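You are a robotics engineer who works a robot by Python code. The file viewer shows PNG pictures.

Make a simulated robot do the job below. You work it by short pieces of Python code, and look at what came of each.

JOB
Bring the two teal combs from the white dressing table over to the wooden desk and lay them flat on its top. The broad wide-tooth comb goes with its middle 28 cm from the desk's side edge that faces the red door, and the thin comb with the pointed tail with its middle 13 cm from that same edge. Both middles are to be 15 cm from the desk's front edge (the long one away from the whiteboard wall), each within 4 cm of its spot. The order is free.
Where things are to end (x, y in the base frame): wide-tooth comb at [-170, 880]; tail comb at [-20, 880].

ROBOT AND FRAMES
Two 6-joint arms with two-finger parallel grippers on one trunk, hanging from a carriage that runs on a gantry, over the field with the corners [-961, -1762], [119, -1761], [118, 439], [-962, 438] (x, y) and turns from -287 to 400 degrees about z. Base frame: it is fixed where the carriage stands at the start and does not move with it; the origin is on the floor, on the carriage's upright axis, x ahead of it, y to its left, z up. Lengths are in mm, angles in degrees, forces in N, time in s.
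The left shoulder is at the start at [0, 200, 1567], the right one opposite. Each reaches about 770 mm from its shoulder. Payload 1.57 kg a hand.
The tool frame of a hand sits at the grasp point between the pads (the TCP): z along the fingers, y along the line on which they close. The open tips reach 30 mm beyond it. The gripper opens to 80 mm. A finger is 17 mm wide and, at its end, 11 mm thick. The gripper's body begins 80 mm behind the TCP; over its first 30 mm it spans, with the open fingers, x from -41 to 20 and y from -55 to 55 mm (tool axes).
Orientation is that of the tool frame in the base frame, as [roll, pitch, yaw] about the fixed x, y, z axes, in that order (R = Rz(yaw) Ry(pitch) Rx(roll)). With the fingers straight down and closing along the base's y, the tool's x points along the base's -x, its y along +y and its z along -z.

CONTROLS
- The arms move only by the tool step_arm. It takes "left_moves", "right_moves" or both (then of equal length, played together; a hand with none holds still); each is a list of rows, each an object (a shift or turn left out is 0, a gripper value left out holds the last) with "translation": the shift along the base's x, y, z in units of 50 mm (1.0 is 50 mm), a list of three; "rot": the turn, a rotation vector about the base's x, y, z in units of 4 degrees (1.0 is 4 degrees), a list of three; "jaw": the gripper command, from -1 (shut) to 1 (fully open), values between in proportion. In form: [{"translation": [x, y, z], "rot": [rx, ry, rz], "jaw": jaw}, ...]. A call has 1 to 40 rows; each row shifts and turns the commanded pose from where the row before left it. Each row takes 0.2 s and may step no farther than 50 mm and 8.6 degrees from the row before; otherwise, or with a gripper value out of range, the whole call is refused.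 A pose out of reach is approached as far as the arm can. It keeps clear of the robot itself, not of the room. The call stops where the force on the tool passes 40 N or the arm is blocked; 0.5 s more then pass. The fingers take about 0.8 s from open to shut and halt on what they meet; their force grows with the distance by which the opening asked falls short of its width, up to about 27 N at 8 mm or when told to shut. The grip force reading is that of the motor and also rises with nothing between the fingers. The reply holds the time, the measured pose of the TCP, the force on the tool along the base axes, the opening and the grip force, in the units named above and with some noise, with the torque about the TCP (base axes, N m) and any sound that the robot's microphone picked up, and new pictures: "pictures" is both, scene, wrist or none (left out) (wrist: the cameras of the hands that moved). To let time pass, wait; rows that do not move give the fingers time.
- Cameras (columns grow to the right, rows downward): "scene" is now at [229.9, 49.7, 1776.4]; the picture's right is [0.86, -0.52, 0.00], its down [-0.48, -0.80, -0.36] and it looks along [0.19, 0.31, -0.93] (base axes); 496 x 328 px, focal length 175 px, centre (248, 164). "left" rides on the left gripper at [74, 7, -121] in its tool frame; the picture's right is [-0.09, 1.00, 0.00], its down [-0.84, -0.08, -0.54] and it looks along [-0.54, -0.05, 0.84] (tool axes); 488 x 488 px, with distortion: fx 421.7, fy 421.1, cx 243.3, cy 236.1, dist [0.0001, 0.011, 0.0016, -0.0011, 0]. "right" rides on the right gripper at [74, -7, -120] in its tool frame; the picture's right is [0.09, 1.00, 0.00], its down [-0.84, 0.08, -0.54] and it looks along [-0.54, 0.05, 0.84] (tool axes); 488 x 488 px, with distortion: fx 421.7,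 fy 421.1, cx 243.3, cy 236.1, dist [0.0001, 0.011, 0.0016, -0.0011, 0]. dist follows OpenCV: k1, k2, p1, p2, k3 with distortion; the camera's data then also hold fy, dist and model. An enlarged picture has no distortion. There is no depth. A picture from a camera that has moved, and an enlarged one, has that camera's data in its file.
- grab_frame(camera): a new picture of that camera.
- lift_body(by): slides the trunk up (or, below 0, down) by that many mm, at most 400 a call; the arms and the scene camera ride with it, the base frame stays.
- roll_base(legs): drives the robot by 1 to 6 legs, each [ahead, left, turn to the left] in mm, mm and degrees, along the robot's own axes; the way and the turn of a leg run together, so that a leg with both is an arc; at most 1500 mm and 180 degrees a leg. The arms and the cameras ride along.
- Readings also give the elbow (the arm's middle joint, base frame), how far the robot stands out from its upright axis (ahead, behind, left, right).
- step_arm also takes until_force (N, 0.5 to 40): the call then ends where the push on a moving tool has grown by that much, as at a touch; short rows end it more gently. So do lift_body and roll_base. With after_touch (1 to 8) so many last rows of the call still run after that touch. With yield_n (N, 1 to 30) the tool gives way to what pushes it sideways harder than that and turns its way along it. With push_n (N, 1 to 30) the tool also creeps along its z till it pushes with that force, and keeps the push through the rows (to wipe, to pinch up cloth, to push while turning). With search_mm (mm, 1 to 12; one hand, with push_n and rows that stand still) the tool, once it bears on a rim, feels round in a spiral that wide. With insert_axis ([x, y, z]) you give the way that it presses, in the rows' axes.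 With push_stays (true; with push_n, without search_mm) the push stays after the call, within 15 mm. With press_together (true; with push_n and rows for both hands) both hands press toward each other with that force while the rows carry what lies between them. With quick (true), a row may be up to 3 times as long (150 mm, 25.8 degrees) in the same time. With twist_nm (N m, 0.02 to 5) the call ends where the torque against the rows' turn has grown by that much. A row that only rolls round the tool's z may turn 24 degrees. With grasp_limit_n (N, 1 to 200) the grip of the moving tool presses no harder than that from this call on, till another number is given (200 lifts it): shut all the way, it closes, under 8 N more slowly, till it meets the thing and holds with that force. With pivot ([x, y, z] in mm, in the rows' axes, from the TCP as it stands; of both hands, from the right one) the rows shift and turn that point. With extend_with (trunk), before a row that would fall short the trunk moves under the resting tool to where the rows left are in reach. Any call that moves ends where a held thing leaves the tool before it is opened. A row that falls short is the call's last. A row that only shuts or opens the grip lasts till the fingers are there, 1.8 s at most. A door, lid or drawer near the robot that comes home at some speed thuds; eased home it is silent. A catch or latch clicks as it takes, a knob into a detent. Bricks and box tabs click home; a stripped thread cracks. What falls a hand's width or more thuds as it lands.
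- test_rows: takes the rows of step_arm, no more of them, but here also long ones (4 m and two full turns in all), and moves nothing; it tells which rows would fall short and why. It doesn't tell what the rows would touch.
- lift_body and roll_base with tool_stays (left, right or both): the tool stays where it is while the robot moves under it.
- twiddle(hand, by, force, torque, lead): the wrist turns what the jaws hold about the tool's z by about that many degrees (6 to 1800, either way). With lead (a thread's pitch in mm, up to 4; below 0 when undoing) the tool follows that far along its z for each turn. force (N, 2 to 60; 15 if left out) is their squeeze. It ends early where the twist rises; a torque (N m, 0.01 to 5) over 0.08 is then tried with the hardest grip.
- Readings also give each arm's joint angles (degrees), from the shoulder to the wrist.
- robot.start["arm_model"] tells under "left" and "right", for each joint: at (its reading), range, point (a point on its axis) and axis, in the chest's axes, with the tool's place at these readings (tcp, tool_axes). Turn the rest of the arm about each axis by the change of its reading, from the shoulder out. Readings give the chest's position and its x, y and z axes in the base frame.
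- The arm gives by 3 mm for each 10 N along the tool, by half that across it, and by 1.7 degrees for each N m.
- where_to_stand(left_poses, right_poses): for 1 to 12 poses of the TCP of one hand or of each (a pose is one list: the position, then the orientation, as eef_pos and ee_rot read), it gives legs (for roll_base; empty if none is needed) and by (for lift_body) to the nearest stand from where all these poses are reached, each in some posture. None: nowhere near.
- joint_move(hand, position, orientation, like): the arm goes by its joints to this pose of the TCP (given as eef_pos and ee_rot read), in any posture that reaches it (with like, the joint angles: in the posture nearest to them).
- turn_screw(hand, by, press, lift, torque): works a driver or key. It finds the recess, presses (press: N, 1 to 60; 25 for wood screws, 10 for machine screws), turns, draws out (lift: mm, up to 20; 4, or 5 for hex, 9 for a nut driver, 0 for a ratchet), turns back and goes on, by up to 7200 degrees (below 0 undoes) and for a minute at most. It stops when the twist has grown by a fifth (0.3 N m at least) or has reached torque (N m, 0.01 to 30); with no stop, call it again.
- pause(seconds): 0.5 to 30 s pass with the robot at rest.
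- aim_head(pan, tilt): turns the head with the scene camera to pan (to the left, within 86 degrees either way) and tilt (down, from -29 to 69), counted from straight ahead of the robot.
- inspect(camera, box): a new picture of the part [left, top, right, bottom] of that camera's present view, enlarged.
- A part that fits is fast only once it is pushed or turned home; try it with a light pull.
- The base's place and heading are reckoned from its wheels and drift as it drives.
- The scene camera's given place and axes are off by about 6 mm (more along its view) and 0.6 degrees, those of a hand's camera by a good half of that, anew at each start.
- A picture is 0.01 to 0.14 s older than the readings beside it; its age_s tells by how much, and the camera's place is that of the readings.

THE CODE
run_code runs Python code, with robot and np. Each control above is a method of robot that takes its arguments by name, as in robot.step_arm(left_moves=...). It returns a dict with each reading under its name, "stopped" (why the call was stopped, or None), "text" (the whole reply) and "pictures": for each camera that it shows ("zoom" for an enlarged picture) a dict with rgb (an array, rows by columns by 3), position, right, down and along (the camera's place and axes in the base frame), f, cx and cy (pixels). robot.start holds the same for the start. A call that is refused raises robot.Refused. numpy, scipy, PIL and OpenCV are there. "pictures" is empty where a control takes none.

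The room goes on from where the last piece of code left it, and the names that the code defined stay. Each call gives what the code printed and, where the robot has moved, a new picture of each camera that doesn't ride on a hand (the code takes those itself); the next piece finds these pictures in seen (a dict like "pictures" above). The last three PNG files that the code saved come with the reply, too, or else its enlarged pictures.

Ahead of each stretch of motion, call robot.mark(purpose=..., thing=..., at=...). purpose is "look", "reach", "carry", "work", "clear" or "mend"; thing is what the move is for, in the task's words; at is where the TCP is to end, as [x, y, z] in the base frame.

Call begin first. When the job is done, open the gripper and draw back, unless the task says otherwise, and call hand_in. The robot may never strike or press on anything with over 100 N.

Request:
begin()

```text
The code runs in /workdir/runs/start0.
time: 0.0
left_eef_pos: [352.9, 421.2, 1000.0]
left_ee_rot: [179.9, 0.0, -180.0]
left_contact_force: [-0.2, 0.6, -0.2]
left_torque: [0.0, -0.01, -0.03]
left_width: 80.1
left_grasp_force: 0.2
left_joint angles: [32.1, 49.5, 0.0, 2.6, 0.0, -52.2, -32.1]
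left_elbow: [212.9, 335.0, 1395.1]
right_eef_pos: [276.0, 16.8, 929.4]
right_ee_rot: [180.0, 0.0, 180.0]
right_contact_force: [0.4, 0.2, -0.1]
right_torque: [-0.01, 0.02, 0.0]
right_width: 80.1
right_grasp_force: 0.0
right_joint angles: [-38.1, 28.8, 0.0, 26.2, 0.0, -55.0, 38.1]
right_elbow: [137.3, -92.8, 1318.4]
trunk travel left (down, up): [-566.0, 70.0]
robot x, y, heading: [-0.6, -3.4, -0.0]
stands out: [404.0, 94.0, 477.0, 288.0]
chest position: [-0.2, -0.0, 1566.1]
chest axes: [[1.0, 0.0, 0.0], [0.0, 1.0, 0.0], [0.0, 0.0, 1.0]]
head pan, tilt: [58.9, 68.8]
at 0 s; pictures: scene
```

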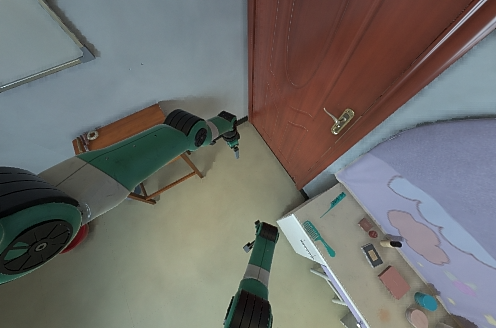

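```python
import json
s=robot.start
print({k:v for k,v in s.items() if k not in('pictures','text')})
p=s['pictures']['scene']; print({k:v for k,v in p.items() if k!='rgb'})
from PIL import Image
Image.fromarray(p['rgb']).resize((1488,984),Image.BICUBIC).save('a.png')
r=robot.inspect('scene',[270,170,390,290])
z=r['pictures']['zoom']; print({k:v for k,v in z.items() if k!='rgb'}, z['rgb'].shape)
Image.fromarray(z['rgb']).save('b.png')
```

```text
{'stopped': None, 'time': 0.0, 'left_eef_pos': [352.9, 421.2, 1000.0], 'left_ee_rot': [179.9, 0.0, -180.0], 'left_contact_force': [-0.2, 0.6, -0.2], 'left_torque': [0.0, -0.01, -0.03], 'left_width': 80.1, 'left_grasp_force': 0.2, 'left_joint angles': [32.1, 49.5, 0.0, 2.6, 0.0, -52.2, -32.1], 'left_elbow': [212.9, 335.0, 1395.1], 'right_eef_pos': [276.0, 16.8, 929.4], 'right_ee_rot': [180.0, 0.0, 180.0], 'right_contact_force': [0.4, 0.2, -0.1], 'right_torque': [-0.01, 0.02, 0.0], 'right_width': 80.1, 'right_grasp_force': 0.0, 'right_joint angles': [-38.1, 28.8, 0.0, 26.2, 0.0, -55.0, 38.1], 'right_elbow': [137.3, -92.8, 1318.4], 'trunk travel left (down, up)': [-566.0, 70.0], 'robot x, y, heading': [-0.6, -3.4, -0.0], 'stands out': [404.0, 94.0, 477.0, 288.0], 'chest position': [-0.2, -0.0, 1566.1], 'chest axes': [[1.0, 0.0, 0.0], [0.0, 1.0, 0.0], [0.0, 0.0, 1.0]], 'head pan, tilt': [58.9, 68.8], 'arm_model': {'left': {'at': [32.13, 49.54, 0.0, 2.63, 0.0, -52.18, -32.13], 'range': [[-107.0, 107.0], [-66.0, 124.0], [0.0, 0.0], [2.0, 147.0], [-164.0, 164.0], [-55.0, 115.0], [-172.0, 172.0]], 'point': [[0.0, 199.6, 95.2], [0.0, 199.6, 0.0], [58.5, 236.3, -59.0], [213.5, 333.7, -171.1], [246.5, 354.4, -243.7], [353.4, 421.5, -341.7], [353.4, 421.5, -411.7]], 'axis': [[0.0, 0.0, 1.0], [0.5319, -0.8468, 0.0], [0.0, 0.0, 0.0], [0.5319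, -0.8468, 0.0], [-0.6689, -0.4201, 0.6133], [0.5318, -0.8469, -0.0001], [0.0002, 0.0, 1.0]], 'slides': [False, False, False, False, False, False, False], 'tcp': [353.4, 421.5, -566.7], 'tool_axes': [[-1.0, 0.0, 0.0002], [0.0, 1.0, 0.0], [-0.0002, 0.0, -1.0]]}, 'right': {'at': [-38.13, 28.84, 0.0, 26.18, -0.01, -55.0, 38.14], 'range': [[-107.0, 107.0], [-66.0, 124.0], [0.0, 0.0], [2.0, 147.0], [-164.0, 164.0], [-55.0, 115.0], [-172.0, 172.0]], 'point': [[0.0, -199.6, 95.2], [0.0, -199.6, 0.0], [34.5, -172.5, -79.6], [138.0, -91.3, -249.2], [171.4, -65.0, -319.7], [274.4, 15.9, -411.3], [274.4, 15.9, -481.3]], 'axis': [[0.0, 0.0, -1.0], [0.6175, -0.7866, 0.0], [0.0, 0.0, 0.0], [0.6175, -0.7866, 0.0], [0.6445, 0.506, -0.5732], [0.6175, -0.7865, 0.0001], [0.0004, 0.0002, -1.0]], 'slides': [False, False, False, False, False, False, False], 'tcp': [274.5, 15.9, -636.3], 'tool_axes': [[-1.0, 0.0, -0.0004], [0.0, 1.0, 0.0002], [0.0004, 0.0002, -1.0]]}}}
{'position': array([ 229.9,   49.7, 1776.4]), 'right': array([ 0.8564, -0.5162,  0.    ]), 'down': array([-0.4812, -0.7982, -0.3624]), 'along': array([ 0.1871,  0.3103, -0.932 ]), 'f': 174.7, 'cx': 248.0, 'cy': 164.0, 'age_s': 0.12}
Traceback (most recent call last):
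  File "code1", line 8, in <module>
    r=robot.inspect('scene',[270,170,390,290])
TypeError: Robot.__getattr__.<locals>.call() takes 0 positional arguments but 2 were given
at 0 s; pictures: a.png
```

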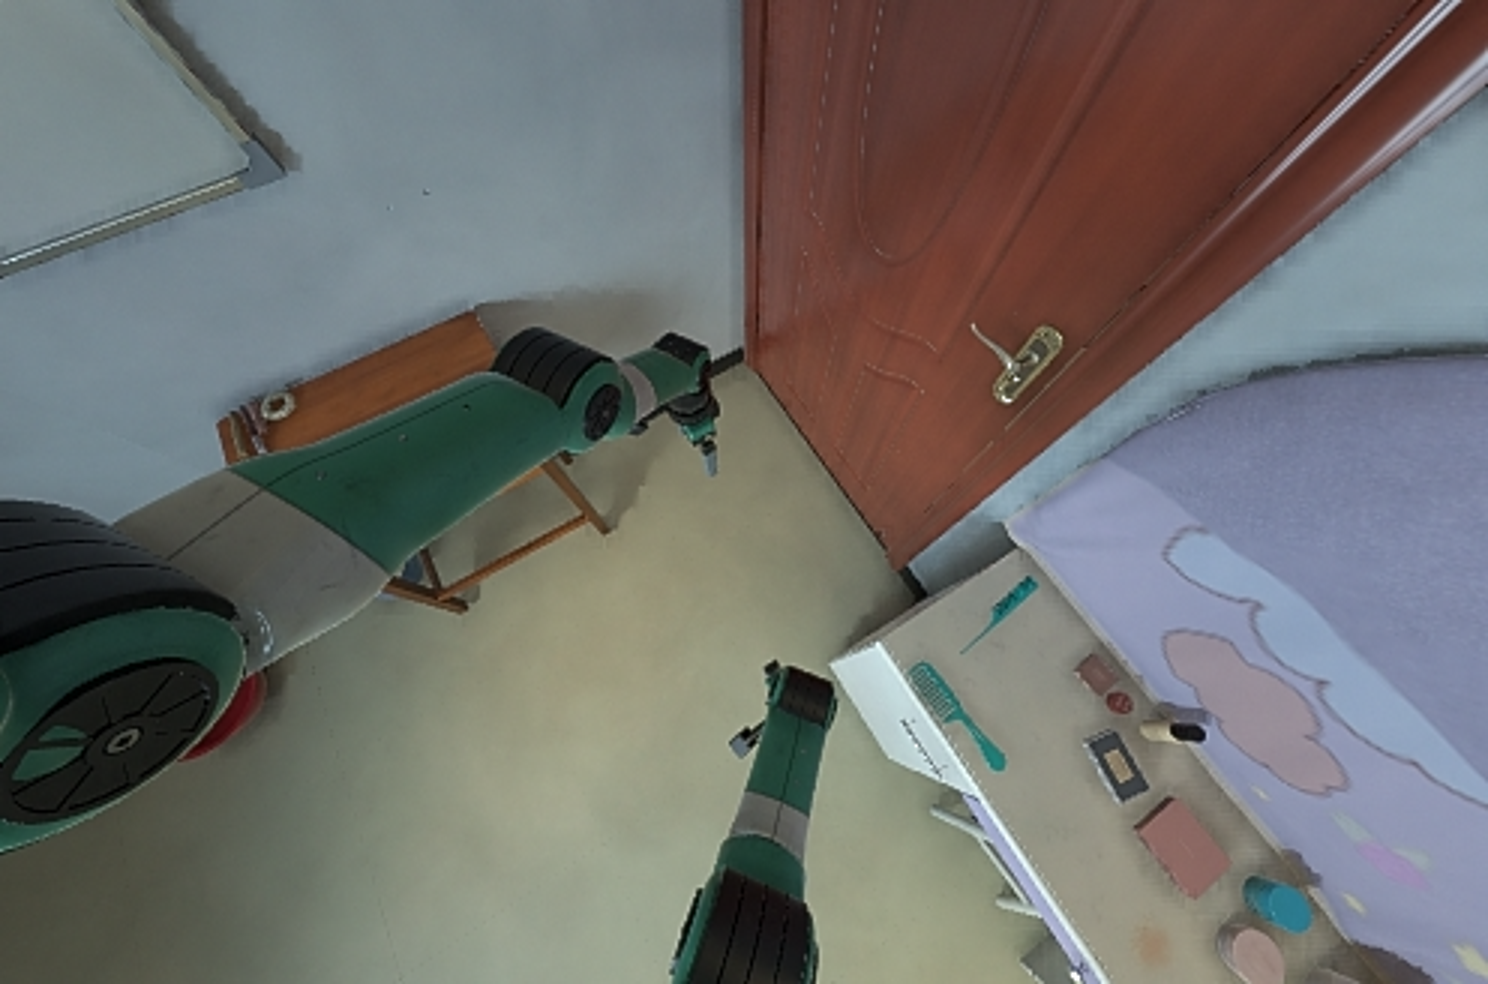

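```python
def cam(z): return {k:(np.round(v,4).tolist() if isinstance(v,np.ndarray) else v) for k,v in z.items() if k!='rgb'}
r=robot.inspect(camera='scene',box=[285,180,365,265])
z1=r['pictures']['zoom']; print(cam(z1), z1['rgb'].shape)
Image.fromarray(z1['rgb']).save('a.png')
r=robot.inspect(camera='scene',box=[60,90,220,215])
z2=r['pictures']['zoom']; print(cam(z2), z2['rgb'].shape)
Image.fromarray(z2['rgb']).save('b.png')
r=robot.grab_frame(camera='right'); 
pr=r['pictures']['right']; print(cam(pr))
r=robot.grab_frame(camera='left'); 
pl=r['pictures']['left']; print(cam(pl))
Image.fromarray(np.hstack([pl['rgb'],pr['rgb']])).save('c.png')
```

```text
{'position': [229.9, 49.7, 1776.4], 'right': [0.8564, -0.5162, 0.0], 'down': [-0.4812, -0.7982, -0.3624], 'along': [0.1871, 0.3103, -0.932], 'f': 674.2, 'cx': -49.1, 'cy': -61.7, 'age_s': 0.12} (328, 496, 3)
{'position': [229.9, 49.7, 1776.4], 'right': [0.8564, -0.5162, 0.0], 'down': [-0.4812, -0.7982, -0.3624], 'along': [0.1871, 0.3103, -0.932], 'f': 458.4, 'cx': 531.4, 'cy': 194.2, 'age_s': 0.12} (328, 496, 3)
{'position': [200.2, 10.0, 1050.8], 'right': [-0.0916, 0.9958, 0.0002], 'down': [0.8363, 0.0768, 0.5429], 'along': [0.5406, 0.0499, -0.8398], 'f': 421.7, 'cx': 243.3, 'cy': 236.1, 'fy': 421.1, 'dist': [0.0001, 0.011, 0.0016, -0.0011, 0.0], 'model': 'radial', 'age_s': 0.093}
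{'position': [279.6, 428.5, 1121.0], 'right': [0.092, 0.9957, -0.0013], 'down': [0.8375, -0.0767, 0.5411], 'along': [0.5387, -0.0509, -0.841], 'f': 421.7, 'cx': 243.3, 'cy': 236.1, 'fy': 421.1, 'dist': [0.0001, 0.011, 0.0016, -0.0011, 0.0], 'model': 'radial', 'age_s': 0.118}
at 0 s; pictures: a.png, b.png, c.png
```

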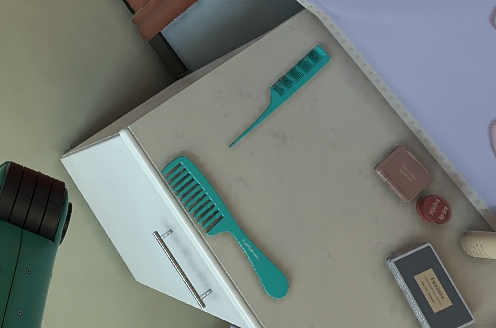

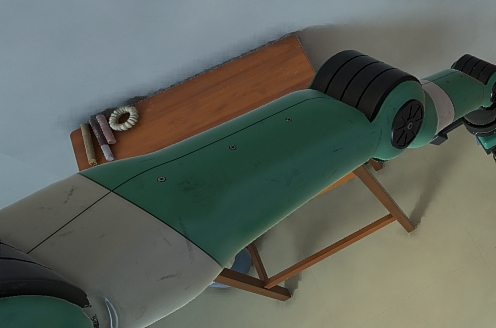

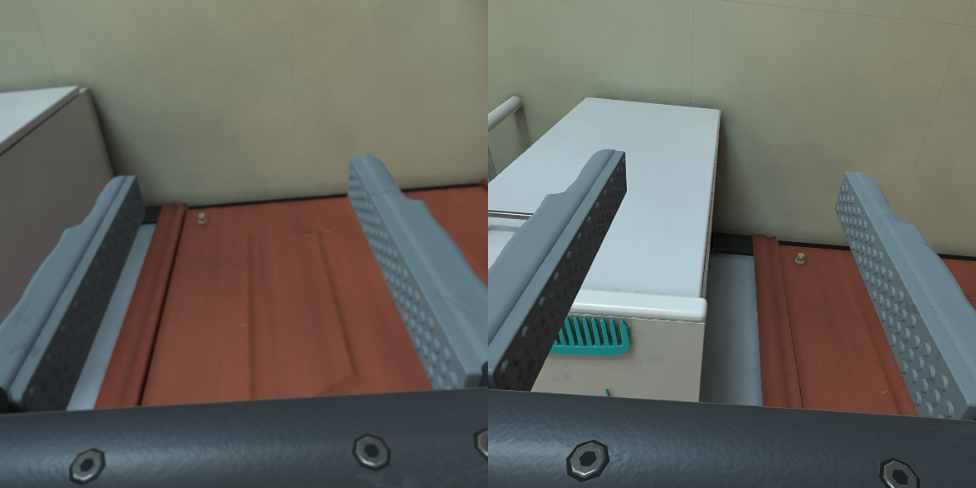

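```python
import cv2
def ray(p,u,v):
    if 'dist' in p:
        K=np.array([[p['f'],0,p['cx']],[0,p['fy'],p['cy']],[0,0,1]])
        x,y=cv2.undistortPoints(np.array([[[u,v]]],float),K,np.array(p['dist']))[0,0]
    else:
        x=(u-p['cx'])/p['f']; y=(v-p['cy'])/p.get('fy',p['f'])
    d=np.array(p['along'])+x*np.array(p['right'])+y*np.array(p['down'])
    return np.array(p['position'],float), d/np.linalg.norm(d)
def onz(p,u,v,z):
    o,d=ray(p,u,v); return o+d*(z-o[2])/d[2]
def tri(*obs):
    A=np.zeros((3,3));b=np.zeros(3);R=[]
    for p,u,v in obs:
        o,d=ray(p,u,v); M=np.eye(3)-np.outer(d,d); A+=M;b+=M@o;R.append((o,M))
    X=np.linalg.solve(A,b); return X.round(1),[round(float(np.linalg.norm(M@(X-o))),1) for o,M in R]
def proj(p,X):
    d=np.array(X,float)-np.array(p['position']); 
    c=np.array([d@p['right'],d@p['down'],d@p['along']])
    if 'dist' in p:
        K=np.array([[p['f'],0,p['cx']],[0,p['fy'],p['cy']],[0,0,1]])
        return cv2.projectPoints(c[None],np.zeros(3),np.zeros(3),K,np.array(p['dist']))[0][0,0]
    return np.array([p['cx']+p['f']*c[0]/c[2],p['cy']+p.get('fy',p['f'])*c[1]/c[2]])
def save(p,name,k=2):
    im=Image.fromarray(p['rgb']); im.resize((im.width*k,im.height*k),Image.BICUBIC).save(name)
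zr=robot.inspect(camera='right',box=[40,270,240,420])['pictures']['zoom']; print(cam(zr),zr['rgb'].shape); save(zr,'a.png')
zs=robot.inspect(camera='scene',box=[285,185,360,235])['pictures']['zoom']; print(cam(zs)); save(zs,'b.png')
zs2=robot.inspect(camera='scene',box=[285,212,360,262])['pictures']['zoom']; print(cam(zs2)); save(zs2,'c.png')
```

```text
{'position': [200.2, 10.0, 1050.8], 'right': [-0.0916, 0.9958, 0.0002], 'down': [0.8363, 0.0768, 0.5429], 'along': [0.5406, 0.0499, -0.8398], 'f': 1031.1, 'cx': 495.8, 'cy': -21.9, 'age_s': 0.093} (488, 488, 3)
{'position': [229.9, 49.7, 1776.4], 'right': [0.8564, -0.5162, 0.0], 'down': [-0.4812, -0.7982, -0.3624], 'along': [0.1871, 0.3103, -0.932], 'f': 1146.1, 'cx': -240.7, 'cy': -137.8, 'age_s': 0.12}
{'position': [229.9, 49.7, 1776.4], 'right': [0.8564, -0.5162, 0.0], 'down': [-0.4812, -0.7982, -0.3624], 'along': [0.1871, 0.3103, -0.932], 'f': 1146.1, 'cx': -240.7, 'cy': -314.9, 'age_s': 0.12}
at 0 s; pictures: a.png, b.png, c.png
```

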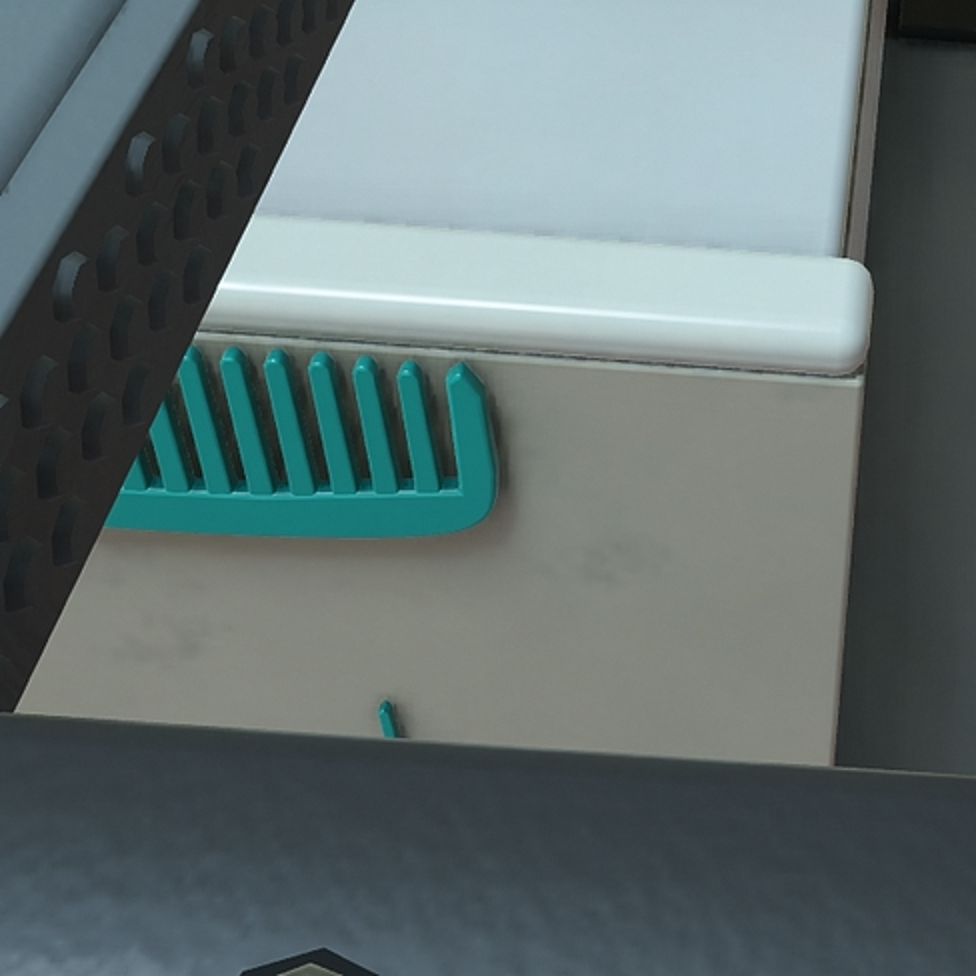

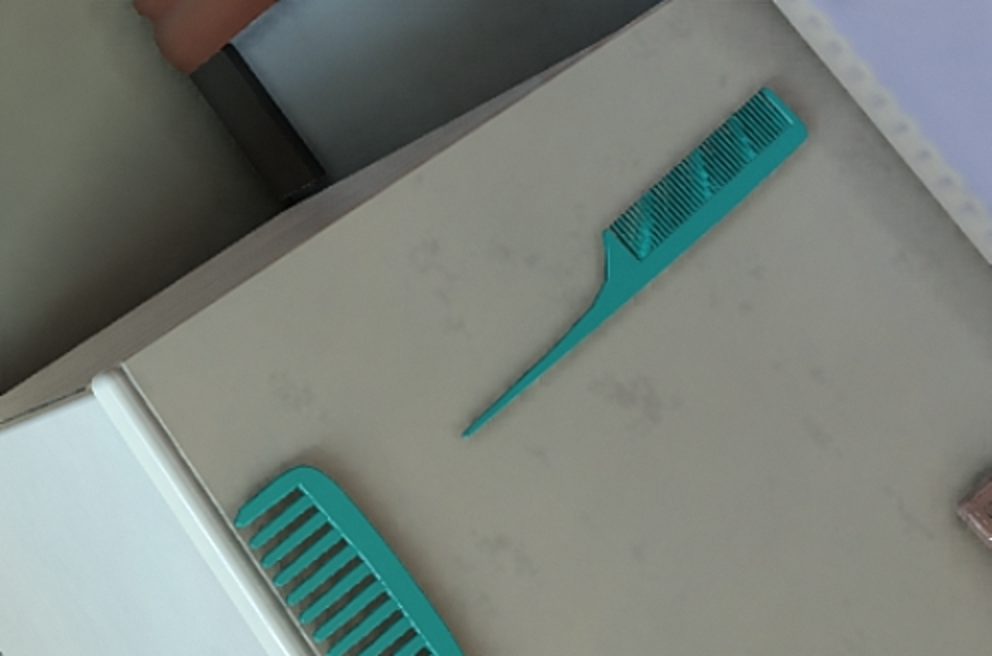

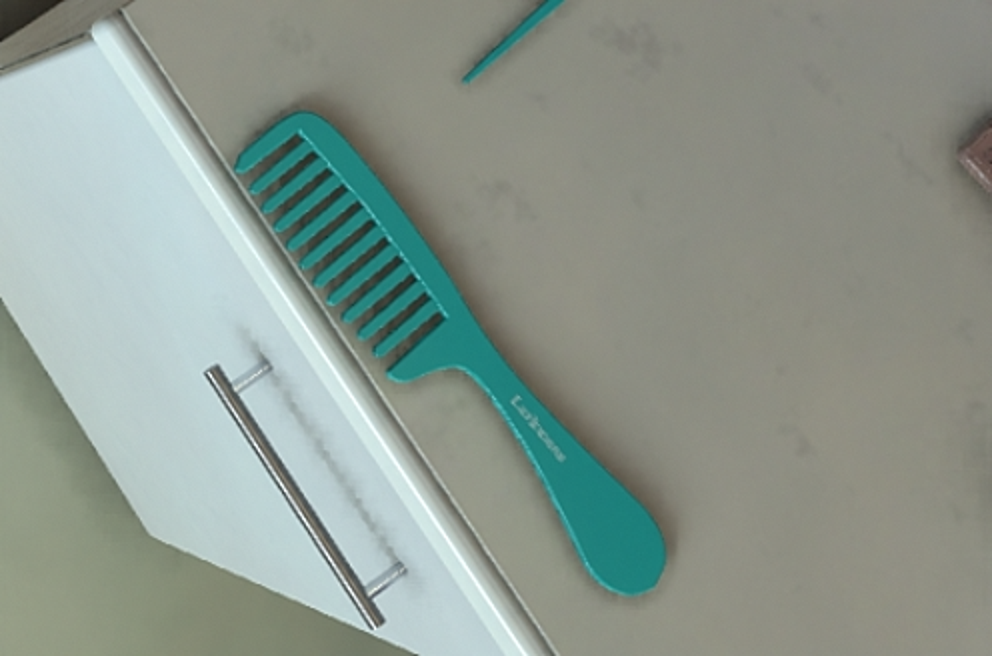

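```python
h=lambda u,v:((u+.5)/2-.5,(v+.5)/2-.5)
print('tail tip',tri((zr,*h(386,702)),(zs,*h(464,436))))
print('tooth',tri((zr,*h(461,362)),(zs,*h(237,525))))
print('inner',tri((zr,*h(460,492)),(zs,*h(299,485))))
print('corner',tri((zr,*h(863,378)),(zs,*h(123,364))))
for Z in (740,760,780):
    print(Z)
    for n,(p_,u,v) in dict(tip=(zs,464,436),e1=(zs,766,87),e2=(zs,808,132),sh=(zs,606,231),back=(zs,648,282),neck=(zs,603,308),corner=(zs,123,364),bk=(zs,775,2),bk2=(zs,990,262),wtooth=(zs2,237,168),wtop=(zs2,305,112),wlast=(zs2,390,377),wn1=(zs2,470,376),wn2=(zs2,495,353),wn3=(zs2,505,420),wn4=(zs2,532,396),wend=(zs2,645,592),edge2=(zs2,555,650)).items():
        print('  ',n,onz(p_,*h(u,v),Z).round(0))
```

```text
tail tip (array([617.6, -96.1, 741.7]), [2.9, 2.9])
tooth (array([512.9, -75.2, 735.8]), [2.9, 2.9])
inner (array([543.4, -75.1, 743.5]), [2.9, 2.9])
corner (array([509.7,   6.3, 736.9]), [5.1, 5.1])
740
   tip [618. -99. 740.]
   e1 [834. -51. 740.]
   e2 [837. -77. 740.]
   sh [729. -64. 740.]
   back [730. -90. 740.]
   neck [705. -89. 740.]
   corner [509.   1. 740.]
   bk [865. -24. 740.]
   bk2 [ 866. -162.  740.]
   wtooth [512. -77. 740.]
   wtop [551. -74. 740.]
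   wlast [ 516. -175.  740.]
   wn1 [ 545. -192.  740.]
   wn2 [ 559. -190.  740.]
   wn3 [ 546. -212.  740.]
   wn4 [ 562. -211.  740.]
   wend [ 554. -290.  740.]
   edge2 [ 509. -287.  740.]
760
   tip [610. -96. 760.]
   e1 [823. -50. 760.]
   e2 [825. -74. 760.]
   sh [719. -61. 760.]
   back [720. -88. 760.]
   neck [696. -86. 760.]
   corner [504.   2. 760.]
   bk [853. -22. 760.]
   bk2 [ 853. -158.  760.]
   wtooth [507. -74. 760.]
   wtop [545. -71. 760.]
   wlast [ 511. -170.  760.]
   wn1 [ 539. -187.  760.]
   wn2 [ 553. -185.  760.]
   wn3 [ 540. -207.  760.]
   wn4 [ 555. -206.  760.]
   wend [ 547. -283.  760.]
   edge2 [ 504. -280.  760.]
780
   tip [603. -94. 780.]
   e1 [811. -48. 780.]
   e2 [813. -72. 780.]
   sh [709. -59. 780.]
   back [710. -85. 780.]
   neck [687. -83. 780.]
   corner [499.   3. 780.]
   bk [841. -21. 780.]
   bk2 [ 841. -154.  780.]
   wtooth [501. -72. 780.]
   wtop [539. -69. 780.]
   wlast [ 505. -166.  780.]
   wn1 [ 533. -182.  780.]
   wn2 [ 547. -181.  780.]
   wn3 [ 534. -202.  780.]
   wn4 [ 549. -201.  780.]
   wend [ 541. -277.  780.]
   edge2 [ 498. -274.  780.]
at 0 s; pictures: none, as the robot has not moved
```

```python
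from scipy.spatial.transform import Rotation as Rot
from scipy.optimize import least_squares
for Z in (600,650,700,750,800):
    print(Z,[onz(z2,u,v,Z).round(0).tolist() for u,v in [(299,34),(71,132),(123,119),(110,160),(345,181)]])
print('feet',[onz(z2,u,v,0).round(0).tolist() for u,v in [(411,231),(287,299),(379,169)]])
p0=s['pictures']['scene']
print('floor',[onz(p0,u/3,v/3,0).round(0).tolist() for u,v in [(747,362),(895,570),(925,597),(935,810),(1000,905)]])
AM=s['arm_model']
def fk(hand,q):
    m=AM[hand]; T=np.eye(4); pts=[]
    for i in range(7):
        a=np.array(m['axis'][i],float); pt=np.array(m['point'][i],float)
        pts.append(T[:3,:3]@pt+T[:3,3])
        if np.linalg.norm(a)<.5: continue
        R=Rot.from_rotvec(a/np.linalg.norm(a)*np.radians(q[i]-m['at'][i])).as_matrix()
        A=np.eye(4);A[:3,:3]=R;A[:3,3]=pt-R@pt; T=T@A
    return T[:3,:3]@np.array(m['tcp'])+T[:3,3], T[:3,:3]@np.array(m['tool_axes']).T, pts
for t in (0,10,15,20,30):
    P=[]
    for j2 in np.arange(-30,100,1.):
        for j4 in np.arange(2,120,1.5):
            j6=t-j2-j4
            if j6<-55: break
            a=np.radians(j2+6.3); b=np.radians(j2+j4-8.1)
            P.append((304.7*np.sin(a)+237.4*np.sin(b)+225*np.sin(np.radians(t)),304.7*np.cos(a)+237.4*np.cos(b)+225*np.cos(np.radians(t))))
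    P=np.array(P); print('tilt',t,[(r_,int(P[abs(P[:,0]-r_)<2,1].min()),int(P[abs(P[:,0]-r_)<2,1].max())) for r_ in range(100,660,40) if (abs(P[:,0]-r_)<2).any()])
print(robot.where_to_stand(left_poses=[[553,-198,767,180,0,90],[553,-198,850,180,0,90]])['text'])
print(robot.where_to_stand(right_poses=[[745,-74,767,180,0,-172],[745,-74,850,180,0,-172]])['text'])
print(robot.test_rows(right_moves=[{'translation':[0,0,-.4]}]*10)['text'])
print(robot.test_rows(right_moves=[{'translation':[0,0,.4]}]*10)['text'])
z3=robot.inspect(camera='scene',box=[280,220,450,328])['pictures']['zoom']; save(z3,'a.png')
```

```text
600 [[115.0, 1293.0, 600.0], [-580.0, 1298.0, 600.0], [-440.0, 1265.0, 600.0], [-504.0, 1147.0, 600.0], [42.0, 743.0, 600.0]]
650 [[120.0, 1240.0, 650.0], [-546.0, 1245.0, 650.0], [-412.0, 1213.0, 650.0], [-472.0, 1101.0, 650.0], [50.0, 714.0, 650.0]]
700 [[124.0, 1187.0, 700.0], [-511.0, 1192.0, 700.0], [-383.0, 1161.0, 700.0], [-441.0, 1054.0, 700.0], [58.0, 684.0, 700.0]]
750 [[129.0, 1134.0, 750.0], [-477.0, 1139.0, 750.0], [-355.0, 1110.0, 750.0], [-410.0, 1007.0, 750.0], [66.0, 655.0, 750.0]]
800 [[134.0, 1081.0, 800.0], [-442.0, 1086.0, 800.0], [-326.0, 1058.0, 800.0], [-379.0, 961.0, 800.0], [74.0, 625.0, 800.0]]
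feet [[89.0, 755.0, 0.0], [-434.0, 755.0, 0.0], [91.0, 1074.0, 0.0]]
floor [[887.0, 1116.0, 0.0], [883.0, 127.0, 0.0], [913.0, 0.0, 0.0], [549.0, -509.0, 0.0], [560.0, -783.0, 0.0]]
tilt 0 [(100, 686, 758), (140, 691, 749), (180, 696, 736), (220, 689, 721), (260, 682, 701), (300, 665, 677), (340, 643, 647), (380, 606, 611), (420, 563, 566)]
tilt 10 [(100, 650, 760), (140, 646, 754), (180, 652, 744), (220, 660, 732), (260, 656, 716), (300, 654, 696), (340, 640, 672), (380, 621, 644), (420, 595, 608), (460, 557, 564), (500, 500, 507)]
tilt 15 [(100, 668, 757), (140, 615, 753), (180, 624, 745), (220, 632, 734), (260, 639, 720), (300, 633, 702), (340, 629, 681), (380, 614, 653), (420, 594, 621), (460, 566, 581), (500, 525, 532), (540, 457, 467)]
tilt 20 [(100, 679, 752), (140, 640, 750), (180, 589, 743), (220, 606, 734), (260, 609, 721), (300, 614, 706), (340, 607, 686), (380, 597, 661), (420, 586, 631), (460, 563, 596), (500, 532, 551), (540, 486, 495), (580, 403, 416)]
tilt 30 [(100, 688, 736), (140, 658, 736), (180, 613, 732), (220, 529, 726), (260, 541, 716), (300, 554, 703), (340, 553, 687), (380, 554, 666), (420, 543, 641), (460, 534, 611), (500, 513, 575), (540, 485, 530), (580, 441, 470), (620, 371, 388)]
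legs: None
by: None
legs: None
by: None
right hand would fall short: row 1, 2, 3, 4, 5, 6, 7, 8, 9, 10 (row 1: the arm is stretched; short by 15.0 mm and 0.0 degrees; the last pose is in reach with the trunk moved by -200.0 mm; with extend_with the robot looks for a place from which the rows are in reach)
right hand would fall short: row 1, 2, 3, 4, 5, 6, 7, 8, 9, 10 (row 1: joint 5 at its end (1 is at the shoulder); short by 20.0 mm and 0.0 degrees; no clear posture reaches the last pose from here; it does with the tool turned by [11.0, 11.0, 0.0] degrees about the base axes; with extend_with the robot looks for a place from which the rows are in reach)
at 0 s; pictures: scene, a.png
```

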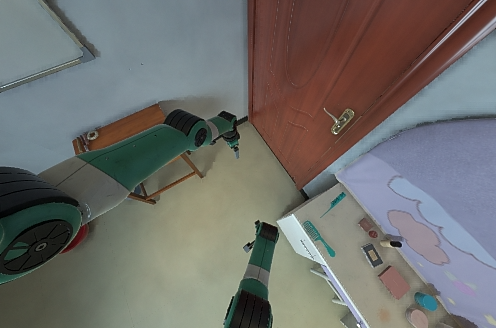

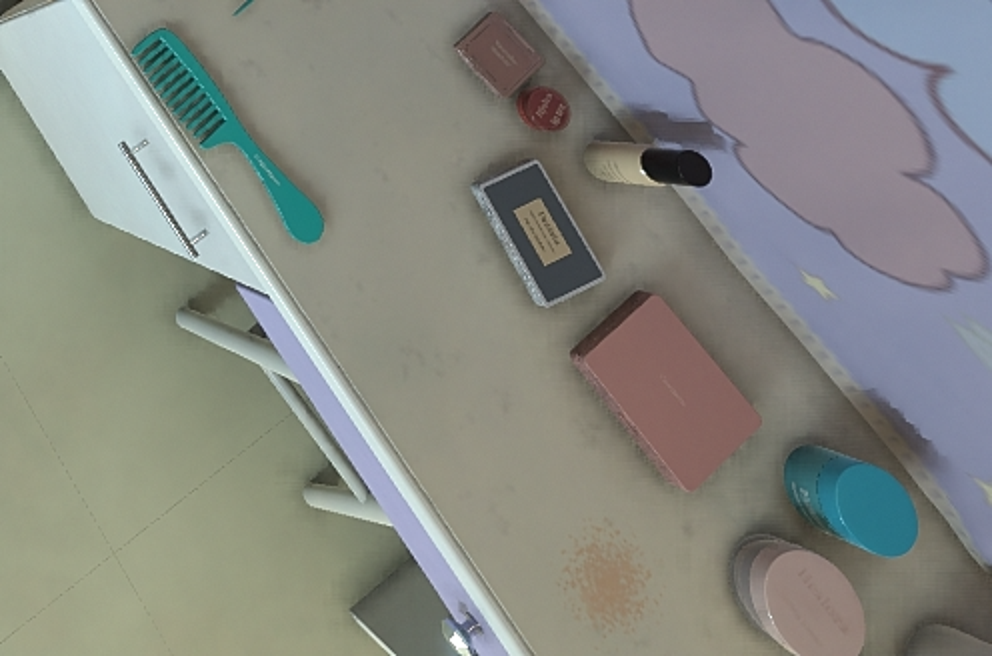

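```python
robot.mark(purpose='look',thing='the two teal combs on the white dressing table',at=[353,421,1000])
r=robot.aim_head(pan=0,tilt=68)
print(r['text'])
p1=r['pictures']['scene']; print(cam(p1)); save(p1,'a.png',3)
c=proj(p1,[660,-150,740]); print(c)
z4=robot.inspect(camera='scene',box=[int(c[0]-50),int(c[1]-33),int(c[0]+50),int(c[1]+33)])['pictures']['zoom']; save(z4,'b.png')
```

```text
time: 1.7
left_eef_pos: [352.9, 421.2, 1000.0]
left_ee_rot: [179.9, 0.0, -180.0]
left_contact_force: [0.7, -0.3, 0.2]
left_torque: [-0.03, 0.0, 0.0]
left_width: 80.1
left_grasp_force: 0.0
left_joint angles: [32.1, 49.5, 0.0, 2.6, 0.0, -52.2, -32.1]
left_elbow: [212.9, 335.0, 1395.1]
right_eef_pos: [276.0, 16.8, 929.4]
right_ee_rot: [180.0, 0.0, 180.0]
right_contact_force: [0.0, 0.0, 0.4]
right_torque: [-0.01, -0.03, 0.03]
right_width: 80.1
right_grasp_force: 0.1
right_joint angles: [-38.1, 28.8, 0.0, 26.2, 0.0, -55.0, 38.1]
right_elbow: [137.3, -92.8, 1318.4]
trunk travel left (down, up): [-566.0, 70.0]
robot x, y, heading: [-0.6, -3.4, -0.0]
stands out: [404.0, 94.0, 477.0, 288.0]
chest position: [-0.2, -0.0, 1566.1]
chest axes: [[1.0, 0.0, 0.0], [0.0, 1.0, 0.0], [0.0, 0.0, 1.0]]
head pan, tilt: [0.0, 68.0]
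{'position': [259.1, -0.1, 1777.2], 'right': [-0.0002, -1.0, 0.0], 'down': [-0.927, 0.0002, -0.3751], 'along': [0.3751, -0.0001, -0.927], 'f': 174.7, 'cx': 248.0, 'cy': 164.0, 'age_s': 0.113}
[271.53994464 166.73225835]
at 2 s; pictures: scene, a.png, b.png
```

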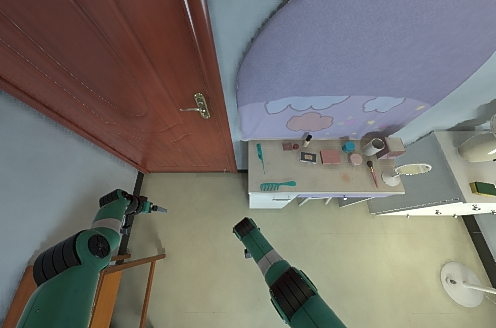

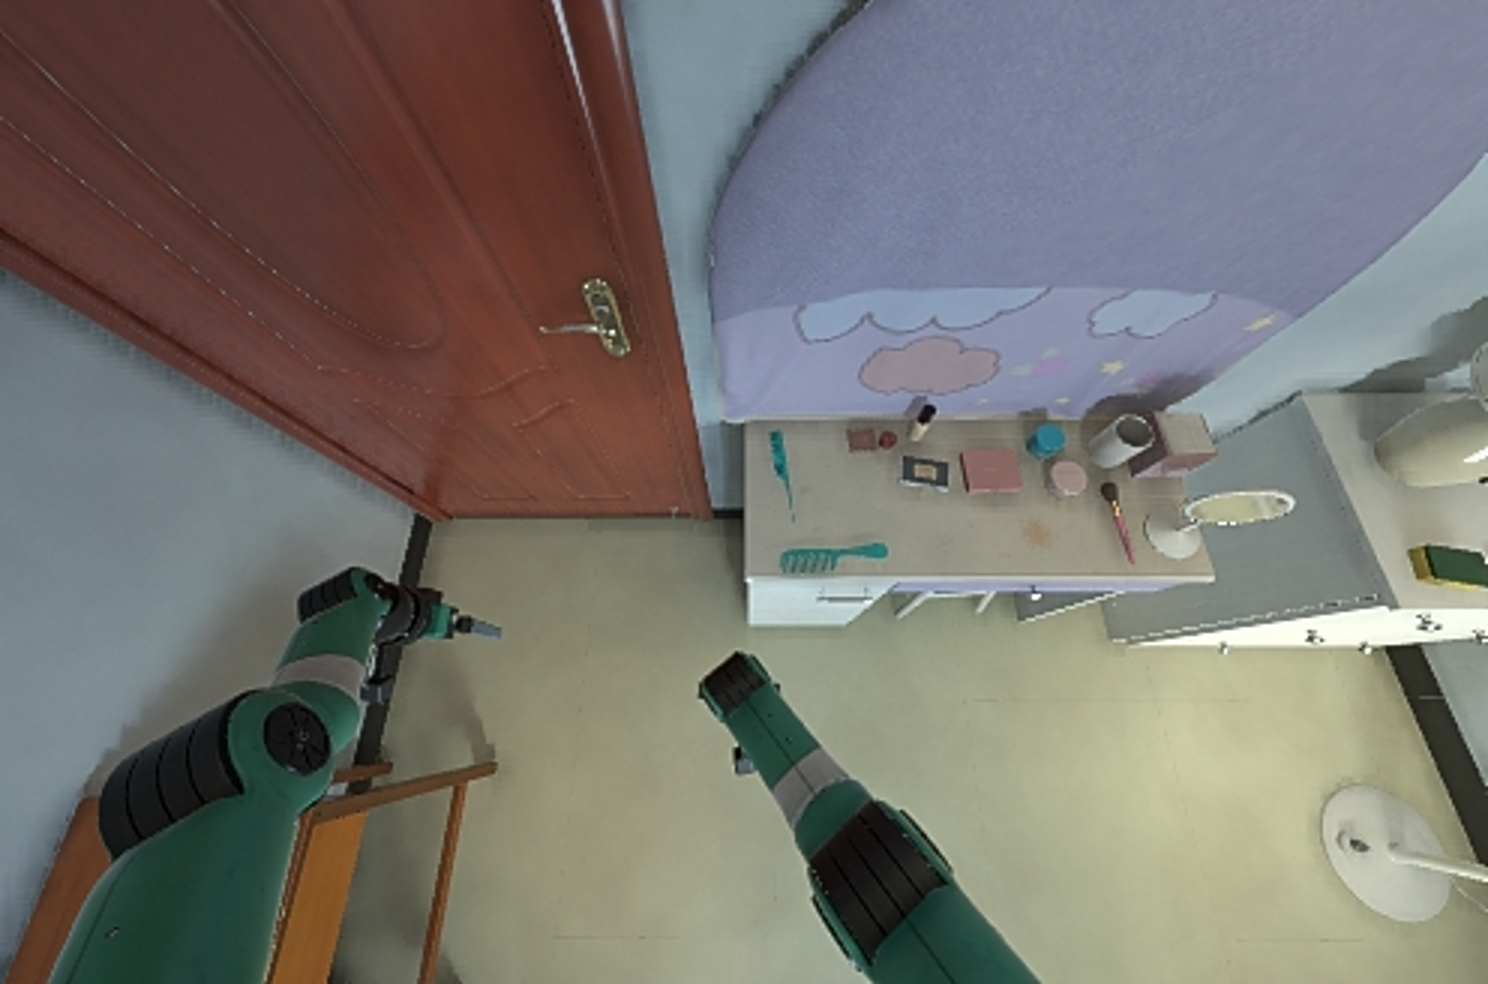

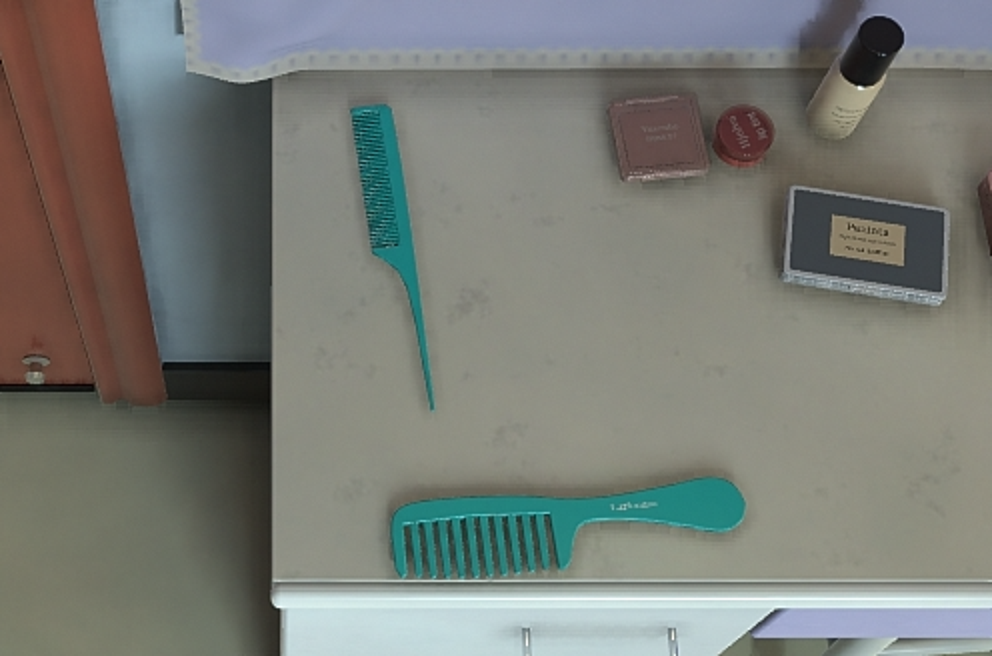

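```python
def teal(rgb):
    a=rgb.astype(int); return ((a[...,1]-a[...,0]>35)&(a[...,2]-a[...,0]>28)&(a[...,1]>60))
def ortho(p,x0,x1,y0,y1,Z,k=4):
    xs=np.arange(x0,x1,1/k); ys=np.arange(y1,y0,-1/k); X,Y=np.meshgrid(xs,ys)
    D=np.stack([X,Y,np.full_like(X,Z)],-1)-np.array(p['position'])
    c=np.stack([D@p['right'],D@p['down'],D@p['along']],-1); x=c[...,0]/c[...,2]; y=c[...,1]/c[...,2]
    if 'dist' in p:
        k1,k2,a,b,k3=p['dist']; r2=x*x+y*y; f=1+k1*r2+k2*r2*r2
        x,y=x*f+2*a*x*y+b*(r2+2*x*x), y*f+a*(r2+2*y*y)+2*b*x*y
    u=(p['cx']+p['f']*x).astype(np.float32); v=(p['cy']+p.get('fy',p['f'])*y).astype(np.float32)
    return cv2.remap(p['rgb'],u,v,cv2.INTER_CUBIC),X,Y
def grid(im,X,Y,step=20):
    im=im.copy(); k=1/(X[0,1]-X[0,0]); ov=im.copy()
    for x in np.arange(np.ceil(X.min()/step)*step,X.max(),step):
        u=int(round((x-X.min())*k)); cv2.line(ov,(u,0),(u,im.shape[0]),(255,255,0),1)
    for y in np.arange(np.ceil(Y.min()/step)*step,Y.max(),step):
        v=int(round((Y.max()-y)*k)); cv2.line(ov,(0,v),(im.shape[1],v),(255,255,0),1)
    im=cv2.addWeighted(im,.75,ov,.25,0)
    for x in np.arange(np.ceil(X.min()/step)*step,X.max(),step): cv2.putText(im,str(int(x)),(int((x-X.min())*k)+2,12),0,.4,(255,255,0))
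    for y in np.arange(np.ceil(Y.min()/step)*step,Y.max(),step): cv2.putText(im,str(int(y)),(2,int((Y.max()-y)*k)-2),0,.4,(255,255,0))
    return im
im,X,Y=ortho(z4,490,880,-320,20,741,3); Image.fromarray(grid(im,X,Y)).save('a.png')
m=teal(im)
for n,mm in (('wide',m&(X<595)),('tail',m&(X>595))): print(n,X[mm].mean(),Y[mm].mean(),cv2.minAreaRect(np.stack([X[mm],Y[mm]],1).astype(np.float32)))
def Rdown(az,tilt=0):
    # fingers down, camera on the side az+180, fingers leaning by tilt toward az
    return (Rot.from_euler('z',az,degrees=True)*Rot.from_euler('y',-tilt,degrees=True)).as_matrix()@np.diag([-1.,1,-1])
def pose(st,hand): return np.array(st[hand+'_eef_pos']),Rot.from_euler('xyz',st[hand+'_ee_rot'],degrees=True).as_matrix()
def chest(st): return np.array(st['chest position']),np.array(st['chest axes']).T
def ik(hand,P,R,q0):
    idx=[0,1,3,4,5,6]; rg=np.array(AM[hand]['range'])[idx]; q0=np.array(q0,float)
    def f(x):
        q=q0.copy(); q[idx]=x; p_,R_,_=fk(hand,q)
        return np.r_[p_-P,300*Rot.from_matrix(R_@R.T).as_rotvec(),0.002*(x-q0[idx])]
    o=least_squares(f,np.clip(q0[idx],rg[:,0]+.01,rg[:,1]-.01),bounds=(rg[:,0],rg[:,1])); q=q0.copy(); q[idx]=o.x
    return q,np.linalg.norm(o.fun[:6])
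def ikxy(hand,Pxy,R,q0,j4):
    idx=[0,1,4,5,6]; q0=np.array(q0,float); q0[3]=j4
    def f(x):
        q=q0.copy(); q[idx]=x; p_,R_,_=fk(hand,q)
        return np.r_[p_[:2]-Pxy[:2],300*Rot.from_matrix(R_@R.T).as_rotvec()]
    o=least_squares(f,q0[idx]); q=q0.copy(); q[idx]=o.x; return q,fk(hand,q)[0]
def torows(poses,jaws=None):
    rows=[]
    for i in range(1,len(poses)):
        row={'translation':((poses[i][0]-poses[i-1][0])/50).tolist(),'rot':(Rot.from_matrix(poses[i][1]@poses[i-1][1].T).as_rotvec(degrees=True)/4).tolist()}
        if jaws is not None: row['jaw']=float(jaws if np.isscalar(jaws) else jaws[i-1])
        rows.append(row)
    return rows
def ease(n):
    v=np.minimum(1,np.minimum(np.arange(n)+1,n-np.arange(n))/3); return np.cumsum(v)/v.sum()
def jrows(st,hand,q1,n,jaw=None):
    c,C=chest(st); q0=np.array(st[hand+'_joint angles']); ps=[pose(st,hand)]
    for t in ease(n):
        p_,R_,_=fk(hand,q0+(q1-q0)*t); ps.append((c+C@p_,C@R_))
    return torows(ps,jaw)
Rz=lambda a:Rot.from_euler('z',a,degrees=True).as_matrix()
st=r
B1=(85,-150,-39); B2=(117,-110,75)
qL,PL=ikxy('left',Rz(-B1[2])@np.array([553-B1[0],-198-B1[1],0]),Rdown(-87-B1[2]),[2,45,0,5,0,-50,-50],5); print(qL.round(1),PL)
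qR,PR=ikxy('right',Rz(-B2[2])@np.array([750-B2[0],-72-B2[1],0]),Rdown(7-B2[2],4),[64,50,0,5,0,-52,0],5); print(qR.round(1),PR)
rl=jrows(st,'left',qL,20,0.125); rr=jrows(st,'right',qR,20,0.375)
print([ (round(np.linalg.norm(a['translation']),2),round(np.linalg.norm(a['rot']),2)) for a in rr])
print(robot.test_rows(left_moves=rl,right_moves=rr)['text'])
```

```text
wide 537.0053754520993 -175.31522712944152 ((532.675048828125, -185.10633850097656), (51.65006637573242, 220.2294464111328), 4.693756103515625)
tail 752.9242343672918 -79.93155096011782 ((717.9317626953125, -82.4197998046875), (220.08993530273438, 28.548213958740234), 6.709836959838867)
[  8.3  45.3   0.    5.    0.  -50.3 -56.3] [ 393.91168873  257.21893686 -590.41163359]
[ 63.3  51.2   0.    5.   -0.4 -52.2   4.9] [ 200.53763695 -601.59592433 -546.98198177]
[(np.float64(0.23), np.float64(0.31)), (np.float64(0.47), np.float64(0.63)), (np.float64(0.72), np.float64(0.95)), (np.float64(0.73), np.float64(0.95)), (np.float64(0.75), np.float64(0.95)), (np.float64(0.76), np.float64(0.95)), (np.float64(0.77), np.float64(0.95)), (np.float64(0.78), np.float64(0.95)), (np.float64(0.79), np.float64(0.95)), (np.float64(0.8), np.float64(0.95)), (np.float64(0.81), np.float64(0.95)), (np.float64(0.82), np.float64(0.95)), (np.float64(0.83), np.float64(0.95)), (np.float64(0.84), np.float64(0.95)), (np.float64(0.85), np.float64(0.95)), (np.float64(0.86), np.float64(0.95)), (np.float64(0.87), np.float64(0.95)), (np.float64(0.88), np.float64(0.95)), (np.float64(0.59), np.float64(0.63)), (np.float64(0.3), np.float64(0.32))]
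every row is in reach
at 2 s; pictures: scene, a.png
```

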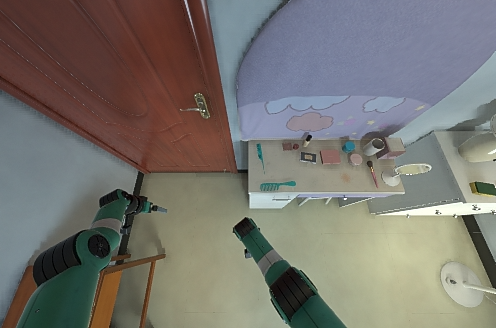

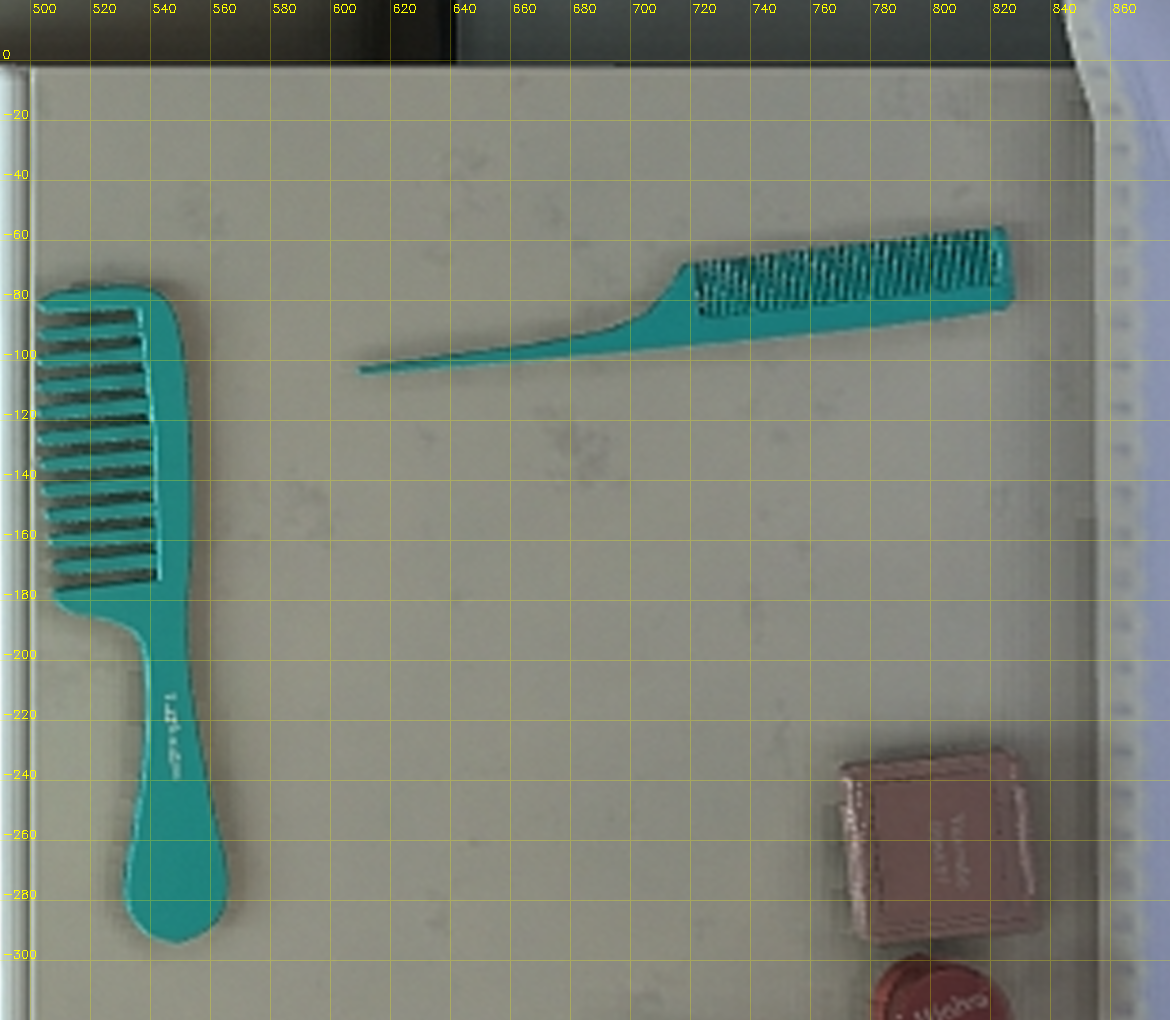

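```python
def brief(r):
    print('t',r['time'],'stopped',r['stopped'],'base',r['robot x, y, heading'],'chest',r['chest position'])
    for hnd in('left','right'): print(' ',hnd,r[hnd+'_eef_pos'],r[hnd+'_ee_rot'],'F',r[hnd+'_contact_force'],'w',r[hnd+'_width'],'g',r[hnd+'_grasp_force'],'q',r[hnd+'_joint angles'])
def leg(st,B):
    c,C=chest(st); h0=st['robot x, y, heading'][2]; th=B[2]-h0
    d=Rz(-h0-th/2)@np.array([B[0]-c[0],B[1]-c[1],0])/np.sinc(th/360); return [float(d[0]),float(d[1]),float(th)]
qL,PL=ikxy('left',Rz(-B1[2])@np.array([549-B1[0],-201-B1[1],0]),Rdown(-88-B1[2]),[2,45,0,5,0,-50,-50],5)
qR,PR=ikxy('right',Rz(-B2[2])@np.array([745-B2[0],-75-B2[1],0]),Rdown(7-B2[2],4),[64,50,0,5,0,-52,0],5)
rl=jrows(st,'left',qL,20,0.125); rr=jrows(st,'right',qR,20,0.375)
robot.mark(purpose='reach',thing='wide-tooth comb',at=[549,-201,768])
st=robot.step_arm(left_moves=rl,right_moves=rr); brief(st)
if not st['stopped']:
    st=robot.roll_base(legs=[leg(st,B1)]); brief(st)
    L1=robot.grab_frame(camera='left')['pictures']['left']; save(L1,'a.png')
```

```text
t 6.2 stopped None base [-0.6, -3.4, -0.0] chest [-0.2, -0.0, 1566.2]
  left [393.2, 252.7, 973.0] [-179.9, -0.1, 131.0] F [-0.7, -0.5, 0.0] w 45.0 g 0.1 q [7.6, 42.5, 0.0, 10.6, 0.0, -53.4, -56.6]
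  right [194.4, -598.0, 1012.5] [179.8, 4.2, 112.0] F [-0.3, -0.9, -0.2] w 55.0 g 0.1 q [63.9, 50.5, 0.0, 4.3, -0.1, -50.6, 4.1]
t 8.6 stopped None base [82.8, -149.0, -38.9] chest [84.3, -151.3, 1566.8]
  left [548.3, -199.3, 973.3] [-179.7, -0.1, 92.2] F [-1.0, -0.2, -0.4] w 45.0 g 0.1 q [7.7, 42.5, 0.0, 10.8, 0.0, -53.5, -56.6]
  right [-138.9, -739.6, 1012.1] [179.9, 4.2, 73.3] F [0.6, 0.6, 0.9] w 55.0 g 0.1 q [63.8, 50.2, 0.0, 4.9, -0.3, -50.9, 4.2]
at 9 s; pictures: scene, a.png
```

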